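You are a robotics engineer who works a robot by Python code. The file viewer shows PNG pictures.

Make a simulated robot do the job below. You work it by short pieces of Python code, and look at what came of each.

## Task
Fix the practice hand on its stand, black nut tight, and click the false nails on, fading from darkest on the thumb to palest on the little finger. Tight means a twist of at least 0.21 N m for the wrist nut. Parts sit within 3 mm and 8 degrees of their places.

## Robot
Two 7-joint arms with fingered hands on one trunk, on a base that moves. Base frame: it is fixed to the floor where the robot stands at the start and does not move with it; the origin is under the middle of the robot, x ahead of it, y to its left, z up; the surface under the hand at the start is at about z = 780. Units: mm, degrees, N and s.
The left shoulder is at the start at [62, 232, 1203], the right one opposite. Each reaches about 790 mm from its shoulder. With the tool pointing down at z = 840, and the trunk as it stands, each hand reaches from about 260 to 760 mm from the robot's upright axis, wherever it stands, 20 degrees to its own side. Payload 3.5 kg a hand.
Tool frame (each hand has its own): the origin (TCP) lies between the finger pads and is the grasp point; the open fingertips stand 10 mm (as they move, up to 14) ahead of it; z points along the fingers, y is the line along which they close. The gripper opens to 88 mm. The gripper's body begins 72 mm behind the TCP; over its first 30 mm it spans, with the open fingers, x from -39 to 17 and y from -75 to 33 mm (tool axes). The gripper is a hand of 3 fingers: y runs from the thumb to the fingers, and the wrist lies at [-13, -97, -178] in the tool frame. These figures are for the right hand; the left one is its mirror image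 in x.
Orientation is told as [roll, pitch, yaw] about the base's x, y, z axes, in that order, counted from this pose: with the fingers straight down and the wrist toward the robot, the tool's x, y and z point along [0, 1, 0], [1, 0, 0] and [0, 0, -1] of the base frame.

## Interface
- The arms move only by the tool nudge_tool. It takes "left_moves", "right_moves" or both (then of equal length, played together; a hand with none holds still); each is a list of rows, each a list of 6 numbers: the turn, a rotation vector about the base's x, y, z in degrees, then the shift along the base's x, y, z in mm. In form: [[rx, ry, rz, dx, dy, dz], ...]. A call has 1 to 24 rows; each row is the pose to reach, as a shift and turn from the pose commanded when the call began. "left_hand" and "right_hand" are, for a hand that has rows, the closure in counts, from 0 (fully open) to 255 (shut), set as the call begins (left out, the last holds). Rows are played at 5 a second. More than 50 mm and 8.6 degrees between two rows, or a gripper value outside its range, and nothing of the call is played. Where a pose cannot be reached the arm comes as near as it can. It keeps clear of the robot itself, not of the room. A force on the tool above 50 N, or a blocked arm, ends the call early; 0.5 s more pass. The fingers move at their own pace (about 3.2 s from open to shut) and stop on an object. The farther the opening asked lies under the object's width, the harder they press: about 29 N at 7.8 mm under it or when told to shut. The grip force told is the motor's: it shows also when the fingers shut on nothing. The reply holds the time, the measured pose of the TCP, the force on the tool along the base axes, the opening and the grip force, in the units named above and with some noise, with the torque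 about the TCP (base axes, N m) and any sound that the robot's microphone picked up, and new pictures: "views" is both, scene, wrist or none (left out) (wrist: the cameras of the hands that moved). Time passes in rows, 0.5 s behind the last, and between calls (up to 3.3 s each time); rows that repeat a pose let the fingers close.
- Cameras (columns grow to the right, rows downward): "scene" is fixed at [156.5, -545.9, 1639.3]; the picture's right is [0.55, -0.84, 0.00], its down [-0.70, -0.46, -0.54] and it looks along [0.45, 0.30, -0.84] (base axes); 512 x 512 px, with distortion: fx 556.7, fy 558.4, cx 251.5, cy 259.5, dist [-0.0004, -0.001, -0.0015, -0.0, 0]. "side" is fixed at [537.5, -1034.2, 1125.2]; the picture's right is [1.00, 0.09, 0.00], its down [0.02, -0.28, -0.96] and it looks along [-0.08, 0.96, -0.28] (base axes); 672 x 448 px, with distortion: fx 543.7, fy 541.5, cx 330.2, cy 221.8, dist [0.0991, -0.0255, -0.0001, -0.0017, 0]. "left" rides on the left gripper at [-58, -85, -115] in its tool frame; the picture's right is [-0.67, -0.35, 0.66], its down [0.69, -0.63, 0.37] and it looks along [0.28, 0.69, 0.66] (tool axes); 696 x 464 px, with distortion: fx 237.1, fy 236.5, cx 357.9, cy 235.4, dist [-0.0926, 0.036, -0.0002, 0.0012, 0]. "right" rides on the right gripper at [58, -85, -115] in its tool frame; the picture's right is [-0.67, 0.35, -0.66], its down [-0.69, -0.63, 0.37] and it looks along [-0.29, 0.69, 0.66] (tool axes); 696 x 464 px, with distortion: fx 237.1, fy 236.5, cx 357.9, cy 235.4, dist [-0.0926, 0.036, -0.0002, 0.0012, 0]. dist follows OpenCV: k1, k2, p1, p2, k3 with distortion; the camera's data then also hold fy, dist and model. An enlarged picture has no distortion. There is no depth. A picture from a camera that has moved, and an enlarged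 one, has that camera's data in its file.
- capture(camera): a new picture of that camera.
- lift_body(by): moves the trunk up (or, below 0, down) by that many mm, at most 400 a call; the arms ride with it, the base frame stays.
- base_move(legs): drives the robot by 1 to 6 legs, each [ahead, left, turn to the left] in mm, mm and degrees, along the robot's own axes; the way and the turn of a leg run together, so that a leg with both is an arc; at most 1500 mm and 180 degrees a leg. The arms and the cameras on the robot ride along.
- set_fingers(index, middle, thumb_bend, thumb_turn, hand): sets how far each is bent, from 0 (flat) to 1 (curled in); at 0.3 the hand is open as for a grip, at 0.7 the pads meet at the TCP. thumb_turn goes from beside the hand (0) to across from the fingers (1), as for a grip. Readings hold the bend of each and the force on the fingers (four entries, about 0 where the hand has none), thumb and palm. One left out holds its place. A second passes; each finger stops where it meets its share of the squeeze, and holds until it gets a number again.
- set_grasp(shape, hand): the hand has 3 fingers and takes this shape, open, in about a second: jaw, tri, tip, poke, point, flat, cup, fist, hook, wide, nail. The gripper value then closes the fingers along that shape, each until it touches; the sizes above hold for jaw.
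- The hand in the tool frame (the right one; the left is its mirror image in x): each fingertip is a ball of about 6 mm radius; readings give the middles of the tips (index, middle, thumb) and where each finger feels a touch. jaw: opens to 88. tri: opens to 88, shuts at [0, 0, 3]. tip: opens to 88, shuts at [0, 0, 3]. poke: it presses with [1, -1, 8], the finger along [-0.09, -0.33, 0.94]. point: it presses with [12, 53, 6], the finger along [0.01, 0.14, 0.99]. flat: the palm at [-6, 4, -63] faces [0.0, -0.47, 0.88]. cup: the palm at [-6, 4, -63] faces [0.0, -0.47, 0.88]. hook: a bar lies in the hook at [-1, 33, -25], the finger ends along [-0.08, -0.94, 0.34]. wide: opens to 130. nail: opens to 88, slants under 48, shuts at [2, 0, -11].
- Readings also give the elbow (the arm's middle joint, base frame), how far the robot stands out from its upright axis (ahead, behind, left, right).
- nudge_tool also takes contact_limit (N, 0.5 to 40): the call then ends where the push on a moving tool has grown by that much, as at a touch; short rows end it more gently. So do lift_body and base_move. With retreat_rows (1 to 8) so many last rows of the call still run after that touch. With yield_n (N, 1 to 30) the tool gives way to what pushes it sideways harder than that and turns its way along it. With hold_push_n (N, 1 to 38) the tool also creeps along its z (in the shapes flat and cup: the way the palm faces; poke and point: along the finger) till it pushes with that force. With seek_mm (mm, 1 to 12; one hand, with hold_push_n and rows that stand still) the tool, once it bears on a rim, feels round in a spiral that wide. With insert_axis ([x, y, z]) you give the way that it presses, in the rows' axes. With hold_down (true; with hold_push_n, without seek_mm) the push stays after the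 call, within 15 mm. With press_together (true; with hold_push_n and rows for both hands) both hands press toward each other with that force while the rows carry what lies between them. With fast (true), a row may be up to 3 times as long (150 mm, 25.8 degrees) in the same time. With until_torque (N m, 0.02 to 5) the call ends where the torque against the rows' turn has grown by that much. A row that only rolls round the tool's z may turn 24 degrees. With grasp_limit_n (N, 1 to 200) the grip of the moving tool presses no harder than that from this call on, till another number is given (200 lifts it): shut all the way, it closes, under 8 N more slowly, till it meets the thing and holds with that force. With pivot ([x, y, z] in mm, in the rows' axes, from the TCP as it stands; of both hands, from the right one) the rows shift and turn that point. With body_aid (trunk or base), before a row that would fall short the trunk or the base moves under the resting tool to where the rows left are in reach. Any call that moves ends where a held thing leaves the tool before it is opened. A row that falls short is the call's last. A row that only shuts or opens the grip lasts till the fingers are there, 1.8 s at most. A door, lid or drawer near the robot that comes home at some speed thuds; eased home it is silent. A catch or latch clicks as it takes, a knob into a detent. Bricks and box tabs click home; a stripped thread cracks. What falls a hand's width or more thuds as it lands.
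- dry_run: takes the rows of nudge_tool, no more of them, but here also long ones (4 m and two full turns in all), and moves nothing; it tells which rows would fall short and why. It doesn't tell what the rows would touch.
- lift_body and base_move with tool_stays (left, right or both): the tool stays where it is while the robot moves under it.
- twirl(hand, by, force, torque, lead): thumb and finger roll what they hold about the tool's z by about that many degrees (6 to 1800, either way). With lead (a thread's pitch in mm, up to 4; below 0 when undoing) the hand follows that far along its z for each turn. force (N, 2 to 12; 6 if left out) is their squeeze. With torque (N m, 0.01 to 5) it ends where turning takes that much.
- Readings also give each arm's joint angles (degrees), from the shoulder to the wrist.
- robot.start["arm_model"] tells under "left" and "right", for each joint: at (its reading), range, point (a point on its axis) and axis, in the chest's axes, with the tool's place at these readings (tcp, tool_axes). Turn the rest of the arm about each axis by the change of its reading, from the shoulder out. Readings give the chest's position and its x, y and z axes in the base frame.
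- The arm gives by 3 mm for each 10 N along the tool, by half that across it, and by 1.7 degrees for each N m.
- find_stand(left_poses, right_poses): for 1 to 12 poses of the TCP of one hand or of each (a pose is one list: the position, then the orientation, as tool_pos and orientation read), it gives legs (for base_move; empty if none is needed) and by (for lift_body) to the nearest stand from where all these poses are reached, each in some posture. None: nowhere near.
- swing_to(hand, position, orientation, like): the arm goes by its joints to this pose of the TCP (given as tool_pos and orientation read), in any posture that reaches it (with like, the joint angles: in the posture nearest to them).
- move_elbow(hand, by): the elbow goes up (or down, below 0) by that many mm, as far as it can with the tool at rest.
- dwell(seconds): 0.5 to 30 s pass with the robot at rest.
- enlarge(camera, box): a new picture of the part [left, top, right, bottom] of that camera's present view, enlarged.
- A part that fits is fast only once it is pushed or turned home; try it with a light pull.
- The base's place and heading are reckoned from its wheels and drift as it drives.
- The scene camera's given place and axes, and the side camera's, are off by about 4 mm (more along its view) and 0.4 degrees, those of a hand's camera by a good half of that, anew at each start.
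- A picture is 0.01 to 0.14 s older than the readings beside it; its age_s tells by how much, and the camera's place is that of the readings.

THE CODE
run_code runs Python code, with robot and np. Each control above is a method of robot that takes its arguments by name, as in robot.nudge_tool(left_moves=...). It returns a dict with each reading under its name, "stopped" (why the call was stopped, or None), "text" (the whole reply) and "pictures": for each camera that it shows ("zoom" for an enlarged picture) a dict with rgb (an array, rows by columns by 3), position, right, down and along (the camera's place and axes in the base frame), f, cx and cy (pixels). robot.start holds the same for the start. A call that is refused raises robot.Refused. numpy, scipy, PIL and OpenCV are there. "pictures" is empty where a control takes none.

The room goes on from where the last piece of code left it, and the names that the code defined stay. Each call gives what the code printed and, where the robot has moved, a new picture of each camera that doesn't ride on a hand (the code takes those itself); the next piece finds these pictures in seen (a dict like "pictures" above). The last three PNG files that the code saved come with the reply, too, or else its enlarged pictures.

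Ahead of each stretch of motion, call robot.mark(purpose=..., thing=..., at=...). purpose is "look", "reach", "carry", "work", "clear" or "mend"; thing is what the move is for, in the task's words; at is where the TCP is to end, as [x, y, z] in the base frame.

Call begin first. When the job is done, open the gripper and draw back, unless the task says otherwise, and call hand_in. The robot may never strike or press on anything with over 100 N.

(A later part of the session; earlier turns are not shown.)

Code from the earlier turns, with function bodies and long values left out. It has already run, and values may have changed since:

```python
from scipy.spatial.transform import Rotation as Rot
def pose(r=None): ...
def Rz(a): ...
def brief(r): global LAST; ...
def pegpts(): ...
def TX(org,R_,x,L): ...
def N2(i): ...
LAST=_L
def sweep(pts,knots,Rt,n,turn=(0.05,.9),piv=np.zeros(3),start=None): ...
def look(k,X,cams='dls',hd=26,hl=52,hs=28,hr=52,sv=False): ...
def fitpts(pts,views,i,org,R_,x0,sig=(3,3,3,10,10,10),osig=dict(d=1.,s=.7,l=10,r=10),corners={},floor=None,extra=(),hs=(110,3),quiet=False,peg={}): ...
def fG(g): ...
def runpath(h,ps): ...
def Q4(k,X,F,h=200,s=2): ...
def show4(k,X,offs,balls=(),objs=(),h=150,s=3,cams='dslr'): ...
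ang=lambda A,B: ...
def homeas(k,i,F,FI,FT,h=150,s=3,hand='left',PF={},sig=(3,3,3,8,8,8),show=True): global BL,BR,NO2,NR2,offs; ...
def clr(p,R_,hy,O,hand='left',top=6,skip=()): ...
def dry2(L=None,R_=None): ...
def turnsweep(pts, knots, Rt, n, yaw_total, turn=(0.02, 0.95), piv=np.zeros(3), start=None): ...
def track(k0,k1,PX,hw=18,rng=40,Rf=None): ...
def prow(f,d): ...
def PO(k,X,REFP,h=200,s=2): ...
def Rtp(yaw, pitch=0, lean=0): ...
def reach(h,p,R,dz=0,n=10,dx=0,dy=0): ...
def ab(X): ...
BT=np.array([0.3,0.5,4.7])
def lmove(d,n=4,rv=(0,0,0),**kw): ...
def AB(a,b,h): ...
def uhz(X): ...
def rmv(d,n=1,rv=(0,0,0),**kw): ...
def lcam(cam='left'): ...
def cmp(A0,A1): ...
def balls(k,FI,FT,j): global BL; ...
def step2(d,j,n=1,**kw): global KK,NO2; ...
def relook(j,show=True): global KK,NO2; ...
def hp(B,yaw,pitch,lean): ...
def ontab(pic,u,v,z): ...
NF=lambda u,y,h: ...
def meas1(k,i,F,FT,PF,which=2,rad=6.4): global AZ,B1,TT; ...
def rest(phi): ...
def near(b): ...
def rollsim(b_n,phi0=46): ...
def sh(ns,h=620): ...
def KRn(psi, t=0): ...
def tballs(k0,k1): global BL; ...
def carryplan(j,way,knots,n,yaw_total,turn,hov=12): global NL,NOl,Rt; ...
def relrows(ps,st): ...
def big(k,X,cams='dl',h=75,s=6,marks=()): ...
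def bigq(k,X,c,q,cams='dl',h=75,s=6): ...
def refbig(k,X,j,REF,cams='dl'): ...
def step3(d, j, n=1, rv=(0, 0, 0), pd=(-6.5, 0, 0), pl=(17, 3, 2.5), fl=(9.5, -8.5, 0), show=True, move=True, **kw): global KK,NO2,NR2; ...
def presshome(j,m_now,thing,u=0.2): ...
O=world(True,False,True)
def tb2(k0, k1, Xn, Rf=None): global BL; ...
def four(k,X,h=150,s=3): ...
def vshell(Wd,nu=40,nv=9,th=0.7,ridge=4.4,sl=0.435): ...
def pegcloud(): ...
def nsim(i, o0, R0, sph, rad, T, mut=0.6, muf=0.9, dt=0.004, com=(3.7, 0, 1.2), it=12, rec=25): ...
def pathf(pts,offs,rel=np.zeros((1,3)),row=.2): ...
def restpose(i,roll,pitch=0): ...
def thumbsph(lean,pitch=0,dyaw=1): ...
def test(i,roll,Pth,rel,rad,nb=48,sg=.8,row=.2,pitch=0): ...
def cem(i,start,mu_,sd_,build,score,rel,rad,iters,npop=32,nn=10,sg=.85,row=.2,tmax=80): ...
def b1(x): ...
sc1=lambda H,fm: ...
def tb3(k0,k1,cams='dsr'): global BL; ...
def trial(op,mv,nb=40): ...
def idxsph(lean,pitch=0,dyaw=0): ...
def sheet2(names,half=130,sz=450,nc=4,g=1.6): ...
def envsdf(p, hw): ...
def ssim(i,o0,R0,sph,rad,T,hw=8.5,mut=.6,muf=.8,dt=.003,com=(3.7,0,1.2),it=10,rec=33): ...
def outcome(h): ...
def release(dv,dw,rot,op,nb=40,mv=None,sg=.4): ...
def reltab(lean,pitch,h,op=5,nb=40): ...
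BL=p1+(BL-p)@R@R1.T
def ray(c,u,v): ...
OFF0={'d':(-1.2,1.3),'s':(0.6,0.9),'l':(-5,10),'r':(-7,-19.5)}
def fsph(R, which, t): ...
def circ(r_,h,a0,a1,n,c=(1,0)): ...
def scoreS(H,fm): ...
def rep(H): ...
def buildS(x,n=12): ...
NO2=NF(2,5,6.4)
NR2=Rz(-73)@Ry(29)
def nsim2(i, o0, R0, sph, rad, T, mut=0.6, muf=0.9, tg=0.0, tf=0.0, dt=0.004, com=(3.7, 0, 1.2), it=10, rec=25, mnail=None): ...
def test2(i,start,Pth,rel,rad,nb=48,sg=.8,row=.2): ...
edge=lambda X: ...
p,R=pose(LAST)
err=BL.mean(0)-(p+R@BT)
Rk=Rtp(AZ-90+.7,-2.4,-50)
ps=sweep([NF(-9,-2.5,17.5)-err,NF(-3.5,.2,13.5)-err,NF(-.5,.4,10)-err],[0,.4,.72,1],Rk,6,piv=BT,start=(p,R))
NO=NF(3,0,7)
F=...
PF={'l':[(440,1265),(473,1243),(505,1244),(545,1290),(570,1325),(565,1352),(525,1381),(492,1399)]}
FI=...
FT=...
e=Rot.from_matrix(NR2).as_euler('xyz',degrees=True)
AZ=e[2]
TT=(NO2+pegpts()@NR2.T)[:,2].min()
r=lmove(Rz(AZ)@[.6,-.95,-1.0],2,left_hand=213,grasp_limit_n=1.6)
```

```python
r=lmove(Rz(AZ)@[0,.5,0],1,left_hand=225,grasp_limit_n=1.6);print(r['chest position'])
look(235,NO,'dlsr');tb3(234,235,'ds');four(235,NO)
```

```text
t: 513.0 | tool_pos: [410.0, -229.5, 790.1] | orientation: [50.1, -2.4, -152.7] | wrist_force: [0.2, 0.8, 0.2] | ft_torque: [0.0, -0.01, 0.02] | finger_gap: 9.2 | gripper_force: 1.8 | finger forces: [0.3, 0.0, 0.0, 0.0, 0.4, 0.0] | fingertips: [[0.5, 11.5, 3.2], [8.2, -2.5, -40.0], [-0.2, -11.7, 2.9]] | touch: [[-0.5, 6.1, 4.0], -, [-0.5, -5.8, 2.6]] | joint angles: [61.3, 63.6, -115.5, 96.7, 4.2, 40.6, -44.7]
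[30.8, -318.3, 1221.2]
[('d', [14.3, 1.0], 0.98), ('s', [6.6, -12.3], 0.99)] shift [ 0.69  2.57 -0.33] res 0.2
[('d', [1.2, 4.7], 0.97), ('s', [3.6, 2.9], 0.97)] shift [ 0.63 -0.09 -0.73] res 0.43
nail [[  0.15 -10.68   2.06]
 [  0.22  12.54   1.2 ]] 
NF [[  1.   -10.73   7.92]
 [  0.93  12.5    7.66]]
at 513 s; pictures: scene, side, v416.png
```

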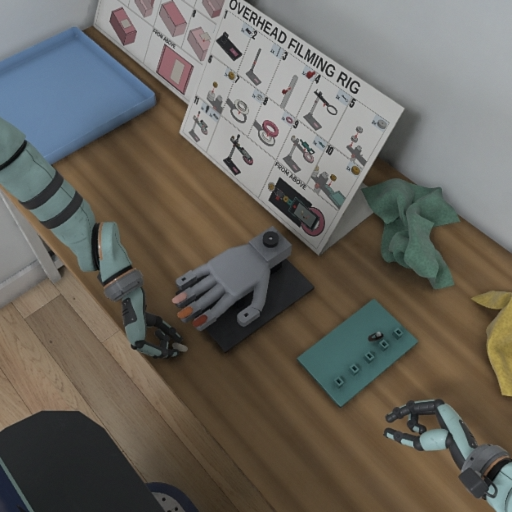

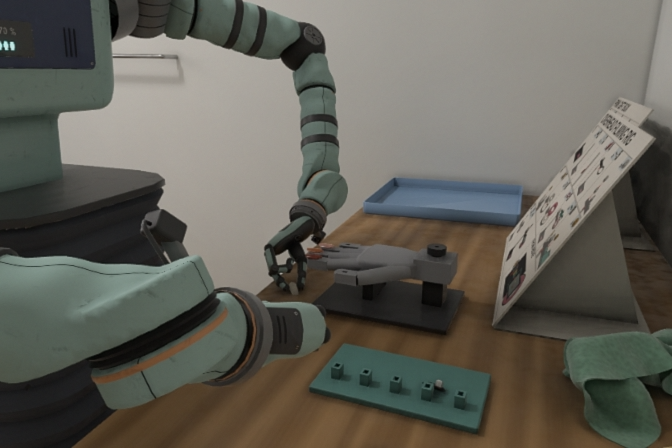

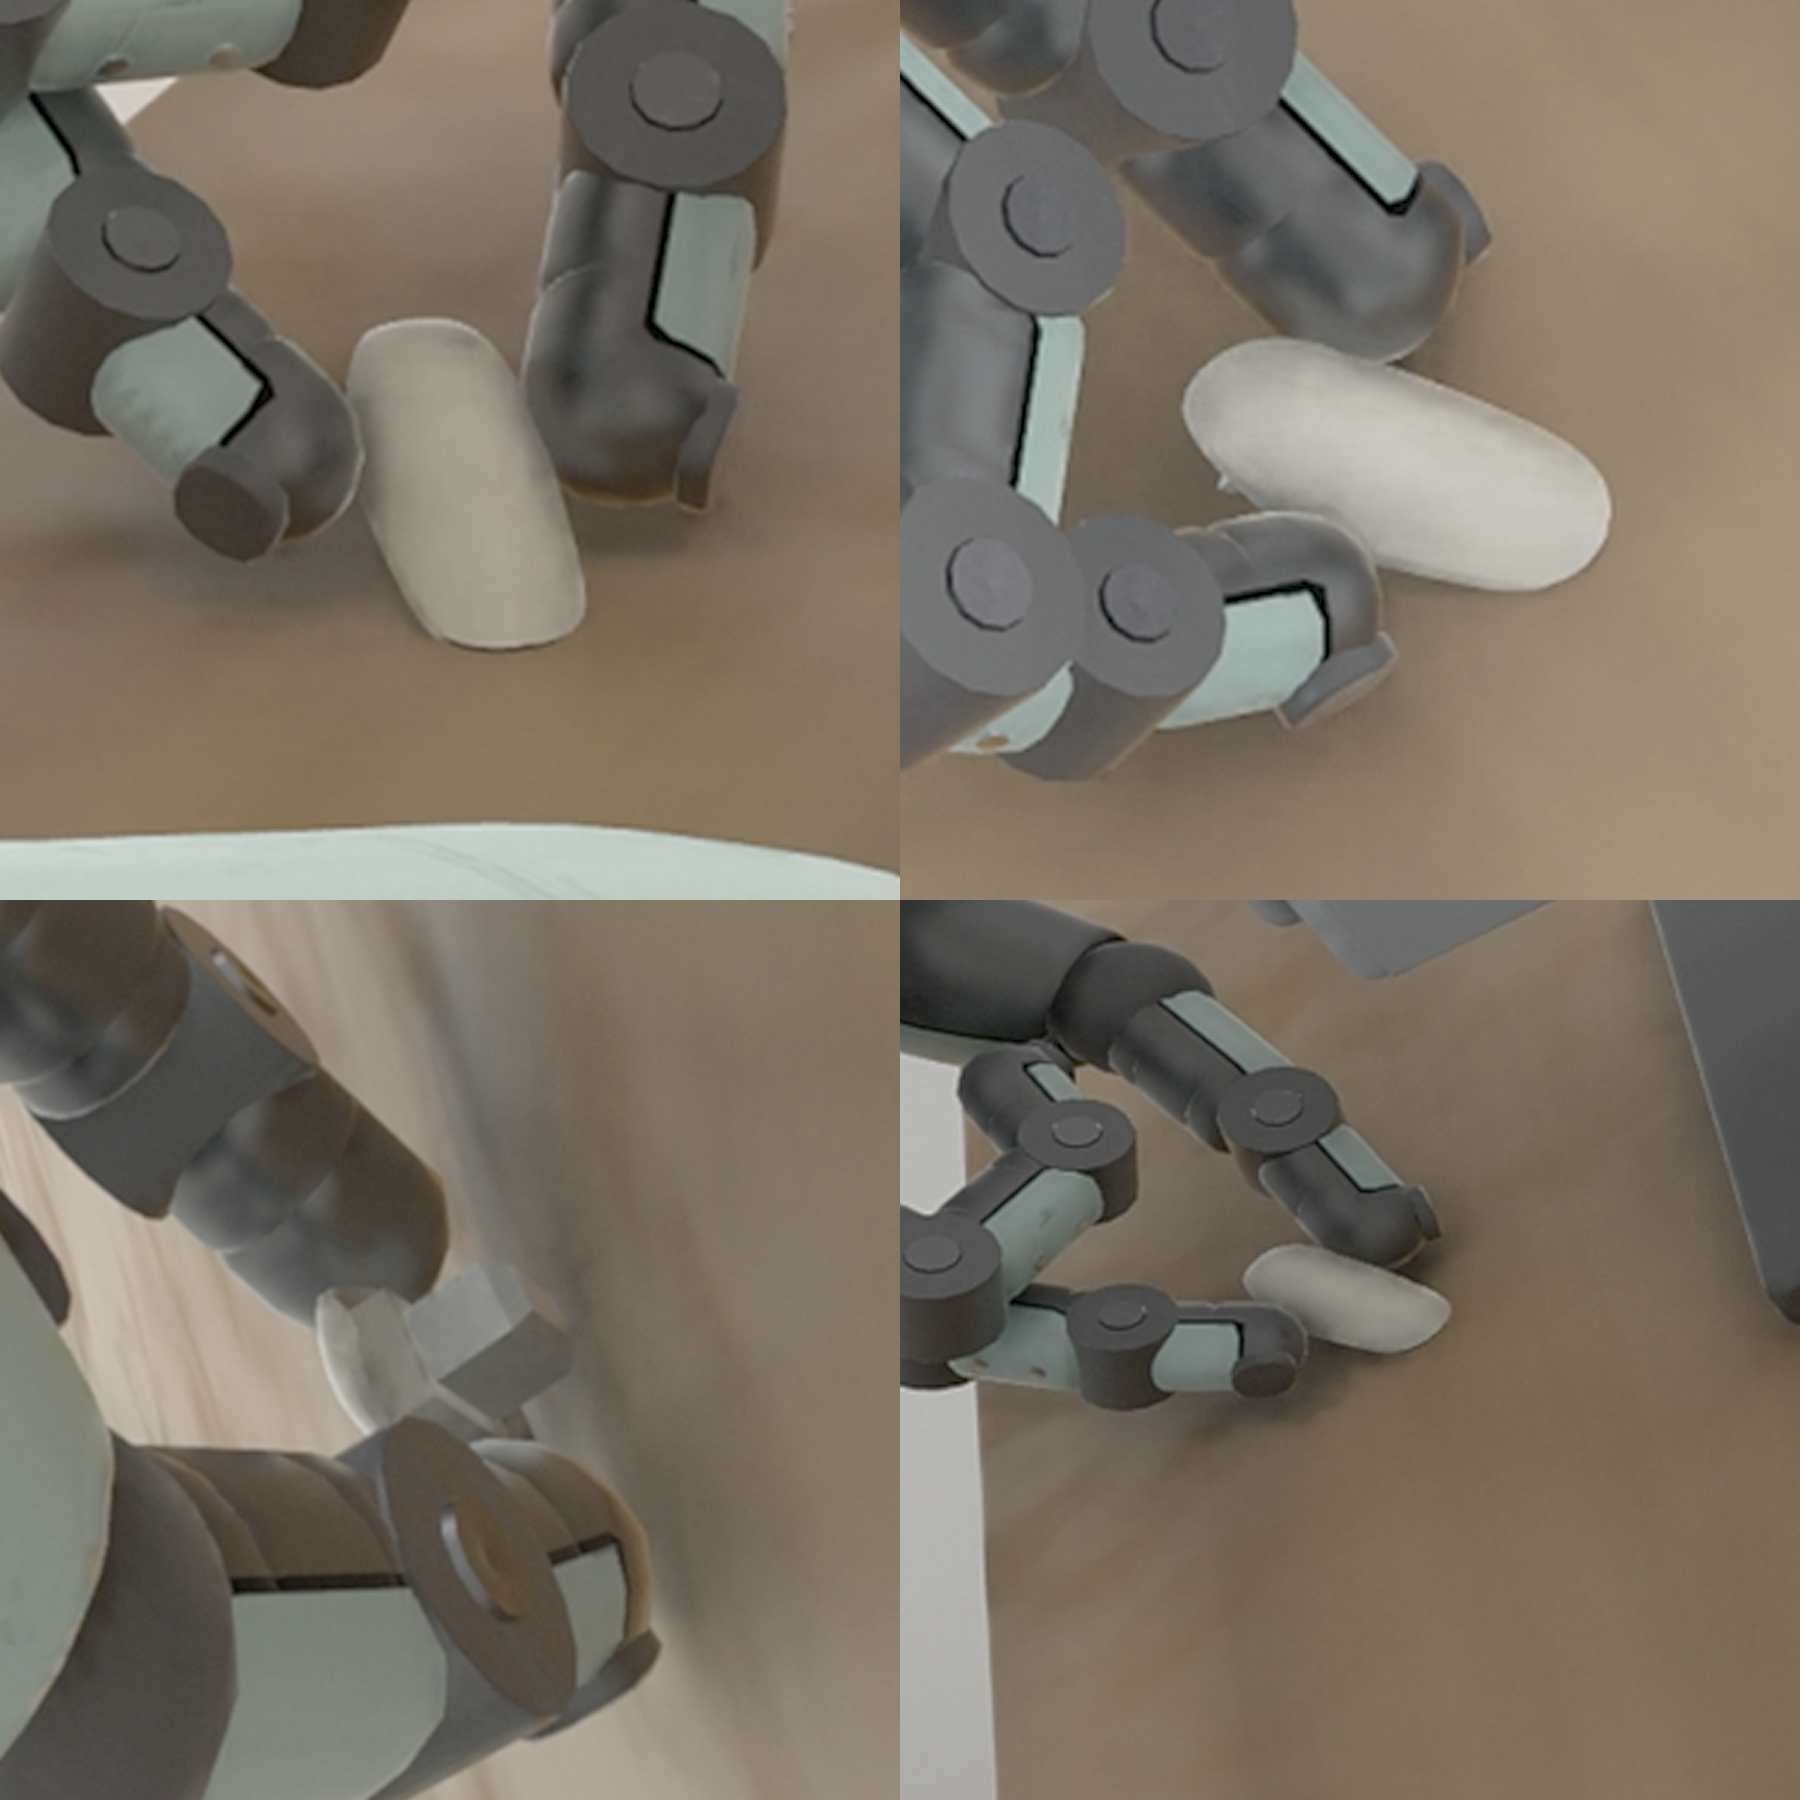

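```python
p,R=pose(LAST);err=BL.mean(0)-(p+R@BT);m0=p+R@BT;NO2=NO2+Rz(AZ)@[.4,.5,0];hpick=BL.mean(0)[2]
X3=np.array([416,-145,hpick+7])-err
ps=turnsweep([m0+[0,0,6],m0+[-1,14,13],(m0+X3)/2+[-2,8,11],X3+[0,-5,4],X3],[0,.1,.27,.58,.87,1],Rz(120)@R,22,120,turn=(.1,.94),piv=BT,start=(p,R))
for p_,R_ in ps[::2]+ps[-1:]: print((p_+R_@BT+err).round(0),clr(p_+err,R_,13,O,top=2,skip=('table',)))
print(max(ang(a[1],b[1]) for a,b in zip([(p,R)]+ps,ps)),runpath('left',ps),dry2(ps))
```

```text
[ 410. -230.  787.] [(28.4, 'thenar', 'cap3'), (28.8, 'tj', 'cap2')]
[ 410. -230.  792.] [(26.0, 'tj', 'cap2'), (26.6, 't1', 'cap2')]
[ 410. -224.  796.] [(29.8, 'tj', 'cap2'), (30.8, 't0', 'cap2')]
[ 409. -213.  798.] [(35.9, 't0', 'cap2'), (38.0, 't0', 'f2')]
[ 410. -202.  799.] [(39.0, 'i0', 'cap2'), (40.8, 'mj', 'orange')]
[ 410. -189.  800.] [(37.1, 'mj', 'orange'), (37.2, 'mj', 'cap2')]
[ 411. -177.  800.] [(32.6, 'mj', 'orange'), (32.8, 'mj', 'cap2')]
[ 413. -165.  799.] [(30.8, 'mj', 'orange'), (31.5, 'mj', 'cap2')]
[ 415. -155.  797.] [(30.3, 'mj', 'cap3'), (30.7, 'mj', 'pink')]
[ 416. -149.  796.] [(27.0, 'm2', 'orange'), (29.1, 'm2', 'cap3')]
[ 416. -146.  793.] [(24.0, 'm2', 'orange'), (26.0, 'palm', 'orange')]
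[ 416. -145.  792.] [(24.6, 'm2', 'orange'), (26.3, 'palm', 'orange')]
7.459482666094229 err 0 minmg 11 endmg 16 zw 912 q [-28.  -7. -16. 118. -42. -47.   2.] elb [  -9. -108.  949.] wr [ 259. -204.  917.] every row is in reach
at 513 s; pictures: scene, side
```

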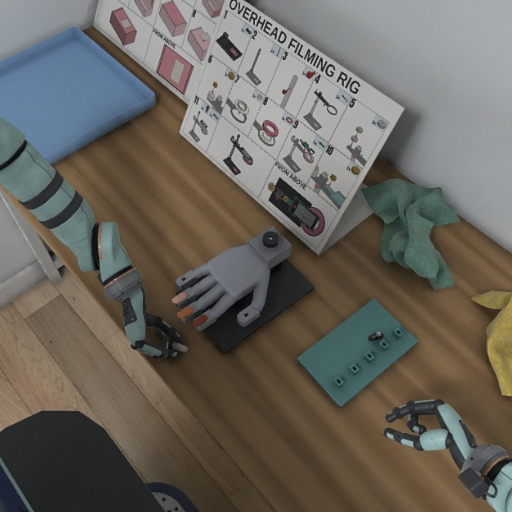

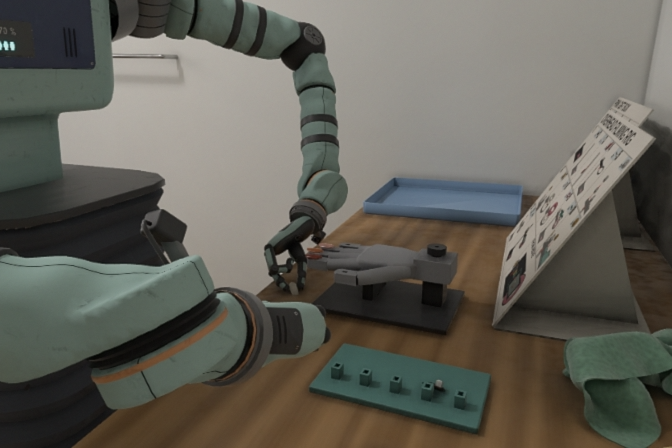

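```python
robot.mark(purpose='mend',thing='white false nail',at=ps[-1][0].round(1).tolist())
r=robot.nudge_tool(left_moves=relrows(ps,(p,R)));brief(r);print(r['chest position'],r['left_elbow'])
p1,R1=pose(LAST);NO2=p1+R1@R.T@(NO2-err-p)+err;NR2=R1@R.T@NR2;BL=p1+(BL-err-p)@R@R1.T+err
AZ=Rot.from_matrix(NR2).as_euler('xyz',degrees=True)[2];NO=NF(3,0,10);print(NO2,AZ)
look(236,NO,'dlsr');four(236,NO)
```

```text
t: 518.6 | tool_pos: [414.8, -151.0, 798.8] | orientation: [49.9, -2.1, -33.0] | wrist_force: [-0.1, -0.1, 0.0] | ft_torque: [-0.02, 0.03, 0.02] | finger_gap: 7.4 | gripper_force: 0.9 | finger forces: [0.8, 0.0, 0.0, 0.0, 0.8, 0.0] | fingertips: [[0.6, 10.8, 4.1], [6.7, -3.0, -41.3], [0.3, -11.8, 3.3]] | touch: [[-0.8, 5.4, 3.9], -, [-0.1, -6.5, 4.6]] | joint angles: [-19.6, 15.1, -29.5, 118.7, -32.8, -70.2, 27.4]
[29.1, -318.9, 1222.3] [44.5, -9.7, 941.7]
[ 416.34 -145.59  792.44] 57.026351508216365
at 519 s; pictures: scene, side, v417.png
```

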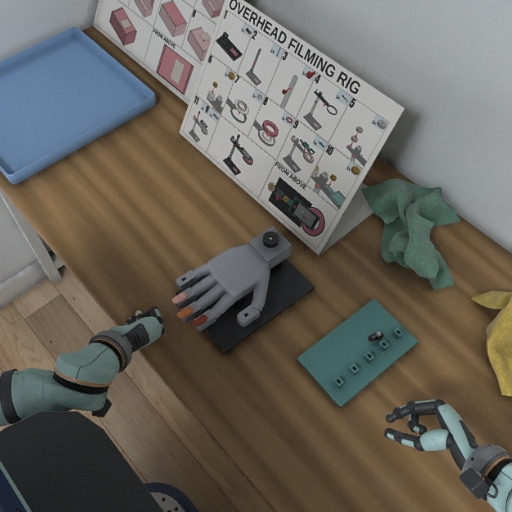

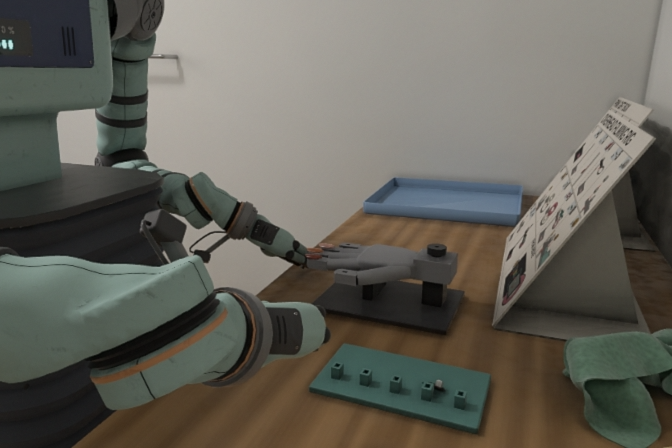

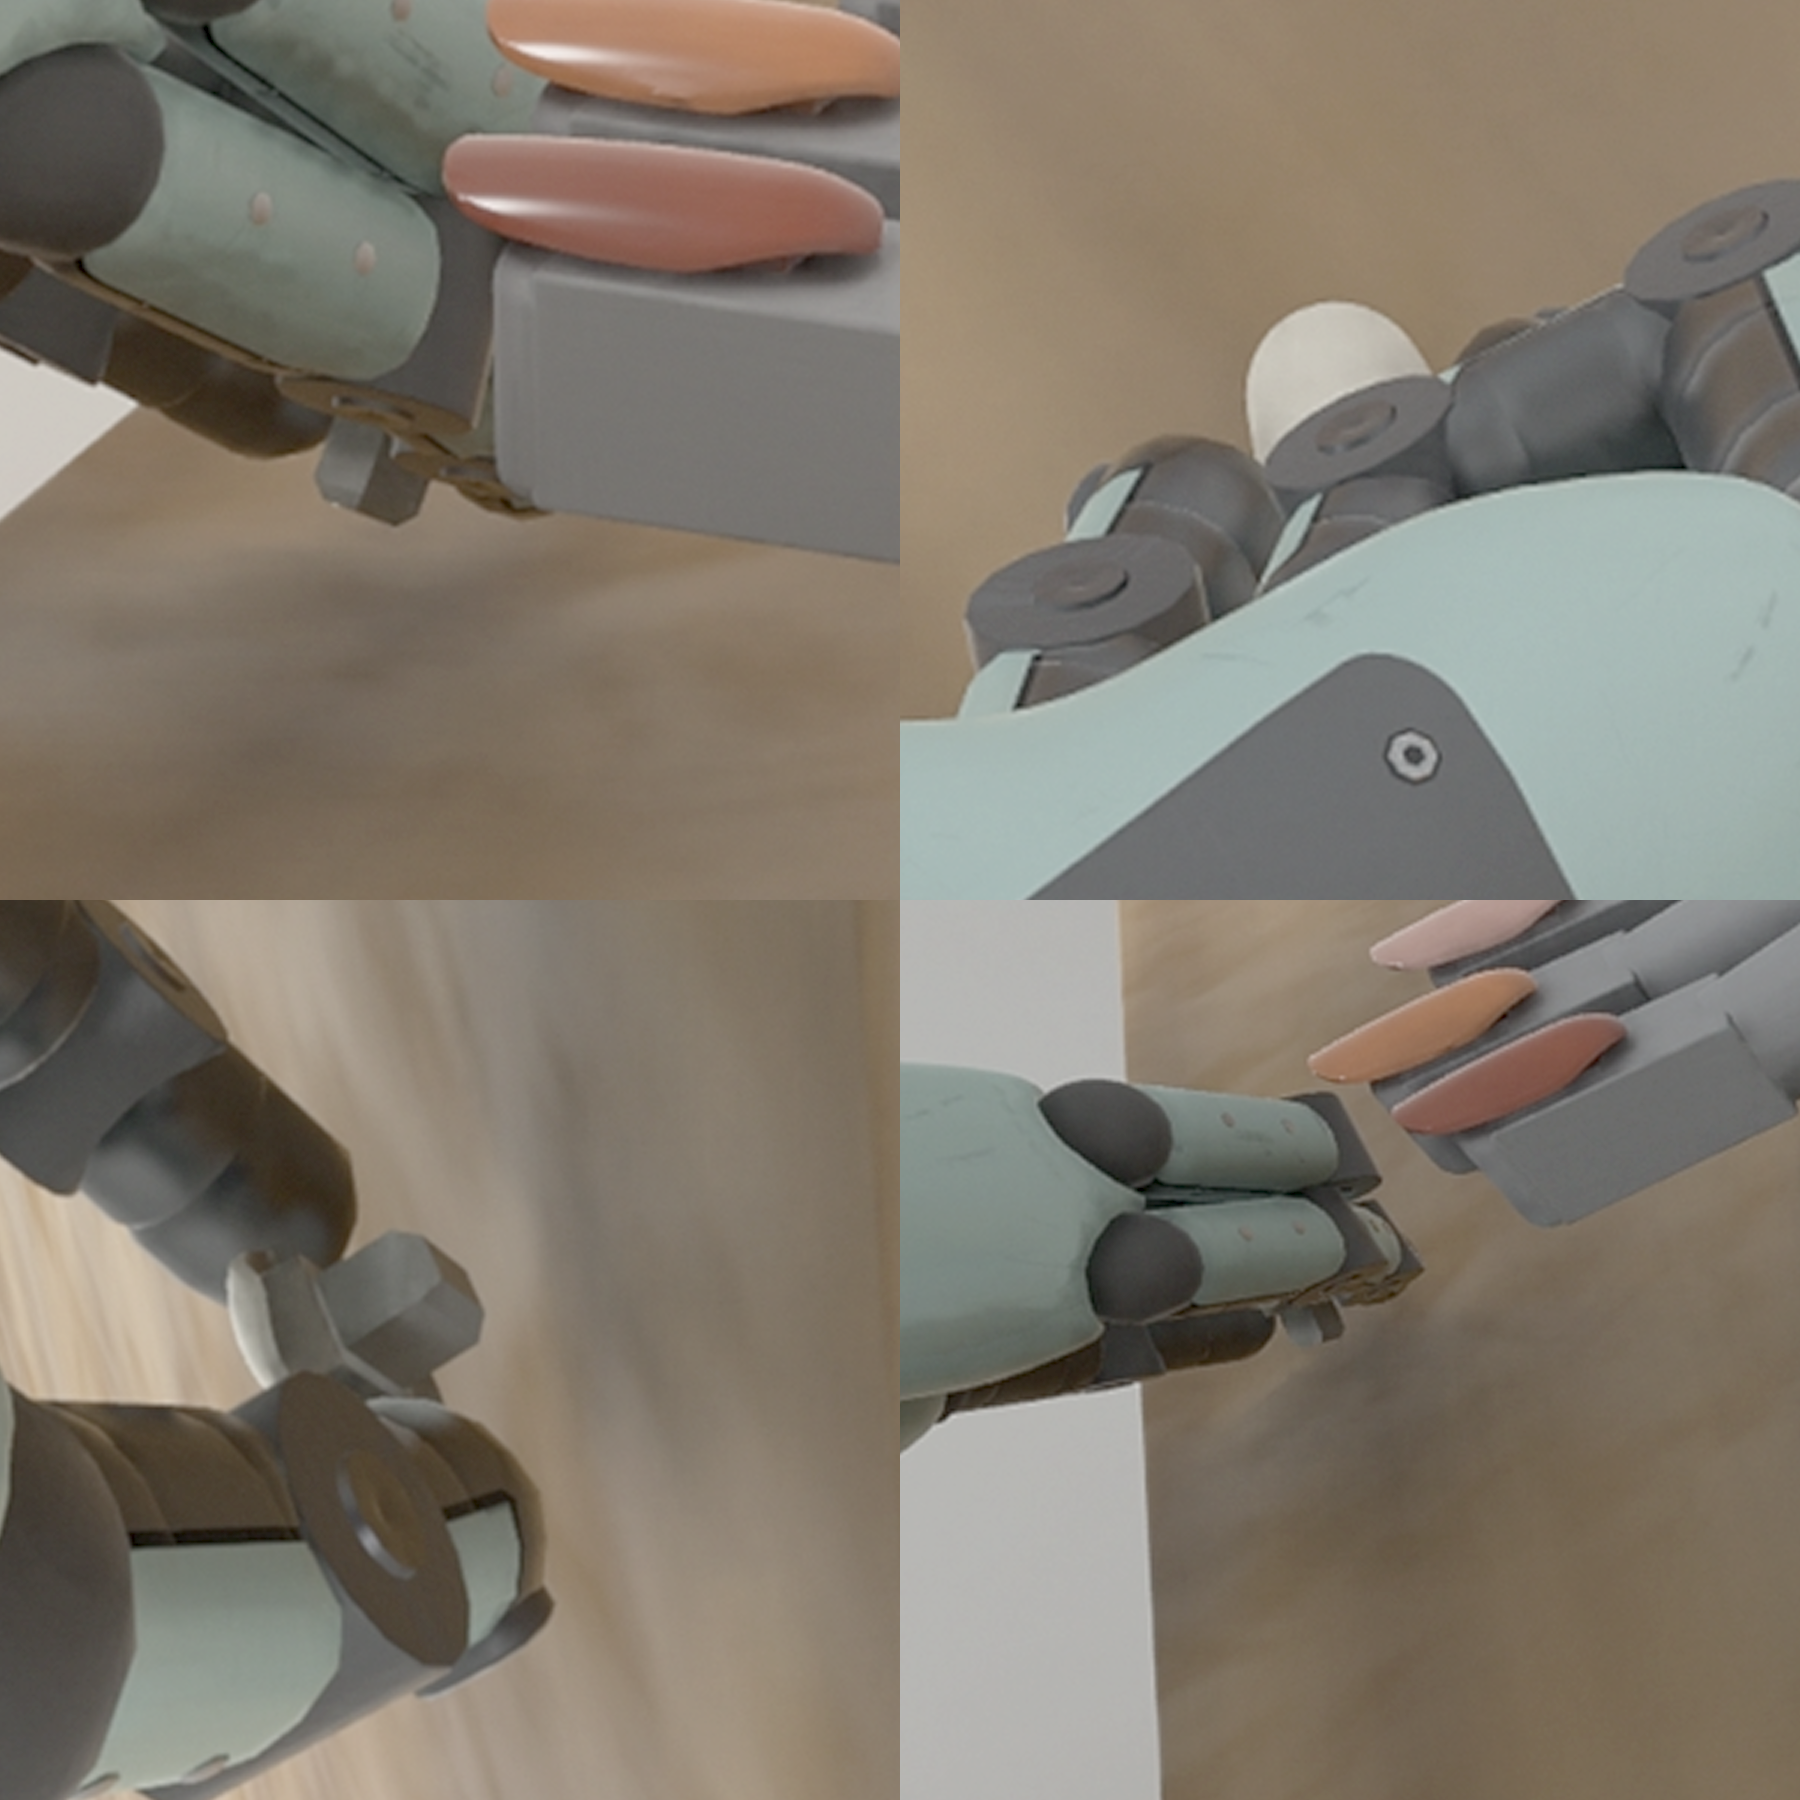

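```python
F={'s':[(1252,450),(1245,395),(1256,345),(1290,312),(1335,301),(1380,312),(1410,340),(1432,370)],'l':[(230,1270),(228,1310),(243,1355),(266,1386)],'d':[],'r':[]}
PF={'d':[(328,437),(316,478),(327,500),(360,513),(394,526),(416,514),(426,485)],'l':[(350,1255),(385,1232),(420,1233),(464,1270),(484,1315),(478,1343),(445,1364)],'r':[(1282,1322),(1292,1338),(1315,1343),(1335,1339),(1344,1328),(1338,1308)]}
try:
    homeas(236,1,F,None,None,PF=PF,sig=(3,3,3,3,3,3))
except Exception as ex:
    print(ex)
    F['d']=[];import traceback;traceback.print_exc()
e=Rot.from_matrix(NR2).as_euler('xyz',degrees=True);print(NO2,e,(NO2+pegpts()@NR2.T)[:,2].min(),(NO2+N2(1)@NR2.T)[:,2].min(),TT)
```

```text
operands could not be broadcast together with shapes (0,) (2,) 
Traceback (most recent call last):
  File "code476", line 4, in <module>
    homeas(236,1,F,None,None,PF=PF,sig=(3,3,3,3,3,3))
    ~~~~~~^^^^^^^^^^^^^^^^^^^^^^^^^^^^^^^^^^^^^^^^^^^
  File "code192", line 4, in homeas
    pts=Q4(k,NO,F,h,s);x,_,offs=fitpts(pts,{n:np.array(OFF0[n[0]],float) for n in pts},i,NO2,NR2,[0]*6,sig,{'d':1.5,'s':1.5,'l':10,'r':15},quiet=True,peg=Q4(k,NO,PF,h,s))
  File "code176", line 3, in Q4
    return {f'{c}{k}_n':P2(f'{c}{k}_n',X,h,s)(np.array(q)-o[c]) for c,q in F.items()}
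                                              ~~~~~~~~~~~^~~~~
ValueError: operands could not be broadcast together with shapes (0,) (2,) 
[ 416.34 -145.59  792.44] [ 1.84 29.24 57.03] 785.9950422249561 785.791669746802 777.31416166573
at 519 s; pictures: none, as the robot has not moved
```

```python
E0=np.zeros((0,2));F['d']=E0;F['r']=E0
try:
    homeas(236,1,F,None,None,PF=PF,sig=(3,3,3,3,3,3))
except Exception as ex:
    print(ex)
    pts=Q4(236,NO,{c:F[c] for c in 'sl'},150,3);x,_,offs=fitpts(pts,{f'{c}236_n':np.array(OFF0[c],float) for c in 'dslr'},1,NO2,NR2,[0]*6,(3,3,3,3,3,3),{'d':1.5,'s':1.5,'l':10,'r':15},quiet=True,peg=Q4(236,NO,PF,150,3))
    NO2=TX(NO2,NR2,x,[0,0,0])[0];NR2=NR2@Rot.from_euler('xyz',x[3:],degrees=True).as_matrix();show4(236,NO,offs,(),[NO2+N2(1)@NR2.T,NO2+pegpts()@NR2.T],150,3,cams='dslr')
e=Rot.from_matrix(NR2).as_euler('xyz',degrees=True);print(NO2,e,(NO2+pegpts()@NR2.T)[:,2].min(),(NO2+N2(1)@NR2.T)[:,2].min(),TT)
```

```text
nail [-1.56 -0.21 -2.3   0.15  0.48  0.01] peg tip [-1.61 -0.19 -8.3 ] cost 8.2 {'s236_n': [0.9, -0.9], 'l236_n': [-7.8, 8.7], 'd236_n': [-2.4, 2.6], 'r236_n': [-6.2, -15.4]}
nail in left tool [-3.24 -0.66  5.5 ] [-114.26    5.63  137.03]
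nail in right tool [165.31 115.32 397.46] [ 30.7  -77.8  104.52]
[ 415.09 -147.75  791.19] [ 2.   29.71 57.06] 784.7529687696433 784.4030573122308 777.31416166573
at 519 s; pictures: v418.png
```

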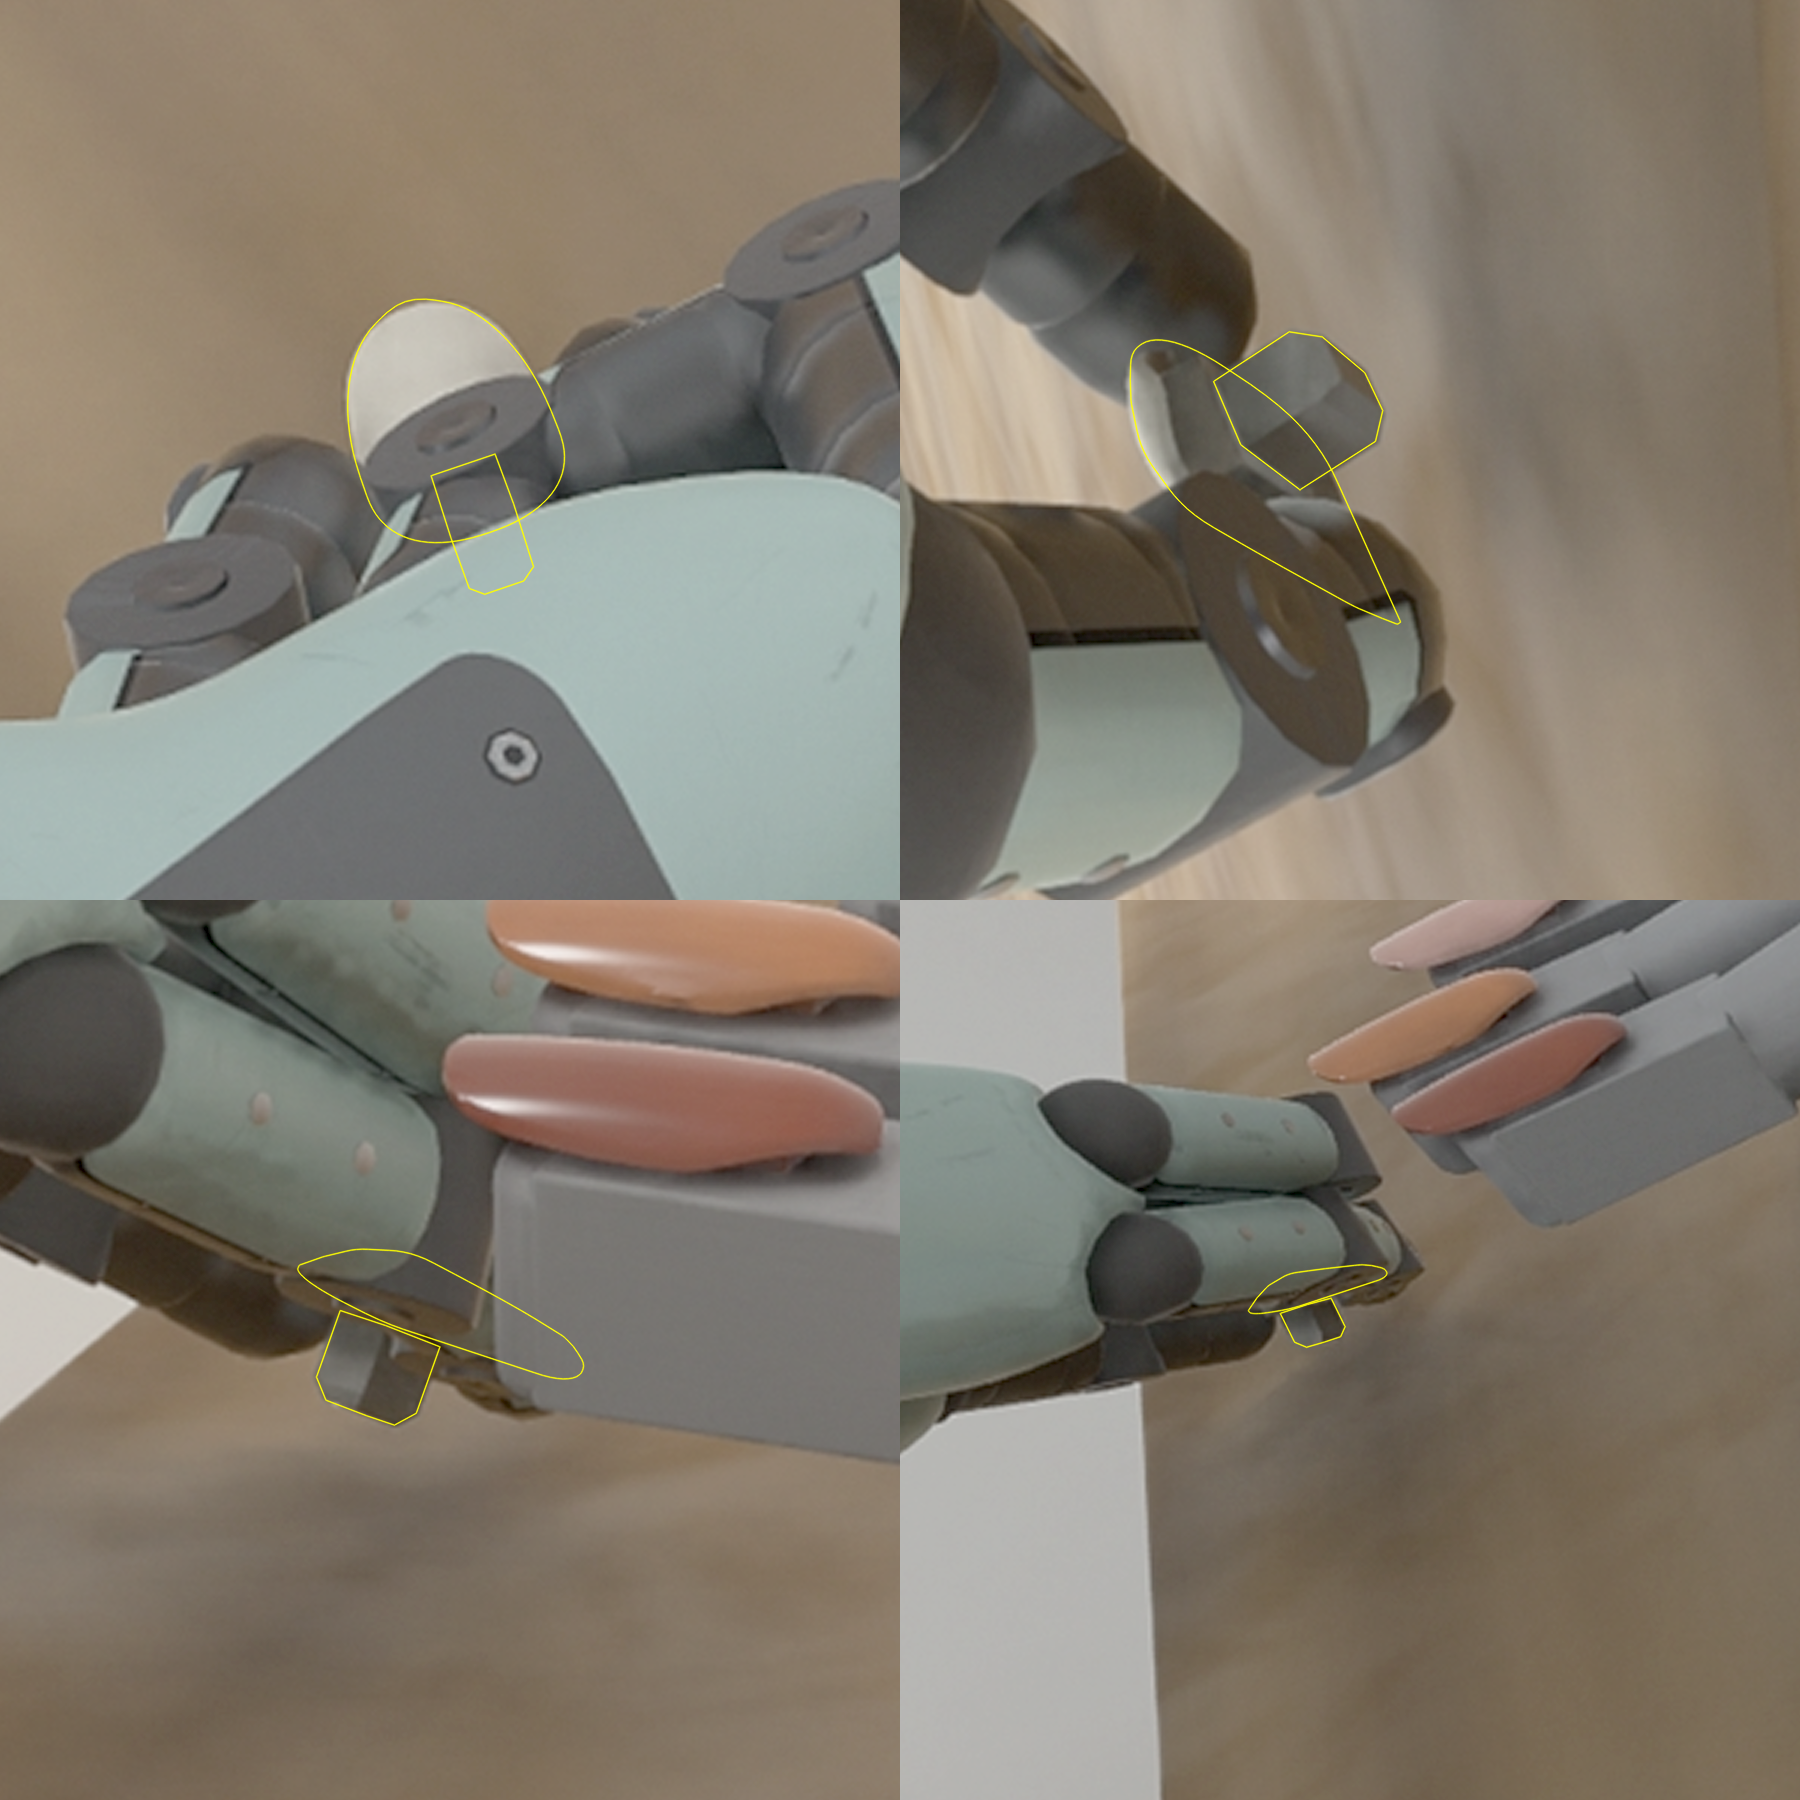

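```python
r=lmove([0,0,-6.3],4);print(r['chest position'])
look(237,NO,'dlsr');X=NO2-5*NR2[:,2];d=track(236,237,{'d':X,'s':NO2+18*NR2[:,0]+3*NR2[:,2],'r':X},hw=16,Rf=np.eye(3));print(d);four(237,NO)
```

```text
t: 519.7 | tool_pos: [414.8, -150.6, 792.4] | orientation: [49.9, -2.1, -33.0] | wrist_force: [-0.5, -0.3, 0.5] | ft_torque: [0.02, 0.01, 0.02] | finger_gap: 7.4 | gripper_force: 0.7 | finger forces: [0.8, 0.1, 0.0, 0.0, 0.8, 0.0] | fingertips: [[0.6, 10.8, 4.1], [6.7, -3.0, -41.3], [0.3, -11.8, 3.3]] | touch: [[-1.2, 6.1, 3.7], -, [-0.2, -5.4, 3.7]] | joint angles: [-19.6, 15.2, -29.5, 117.5, -33.6, -69.4, 28.2]
[28.9, -319.1, 1222.3]
[('d', [-40.0, 5.0], 0.65), ('s', [1.4, 15.0], 0.99), ('r', [-24.9, 24.3], 0.65)] shift [-6.09 -4.37  1.75] res 15.85
[-6.09 -4.37  1.75]
at 520 s; pictures: scene, side, v419.png
```

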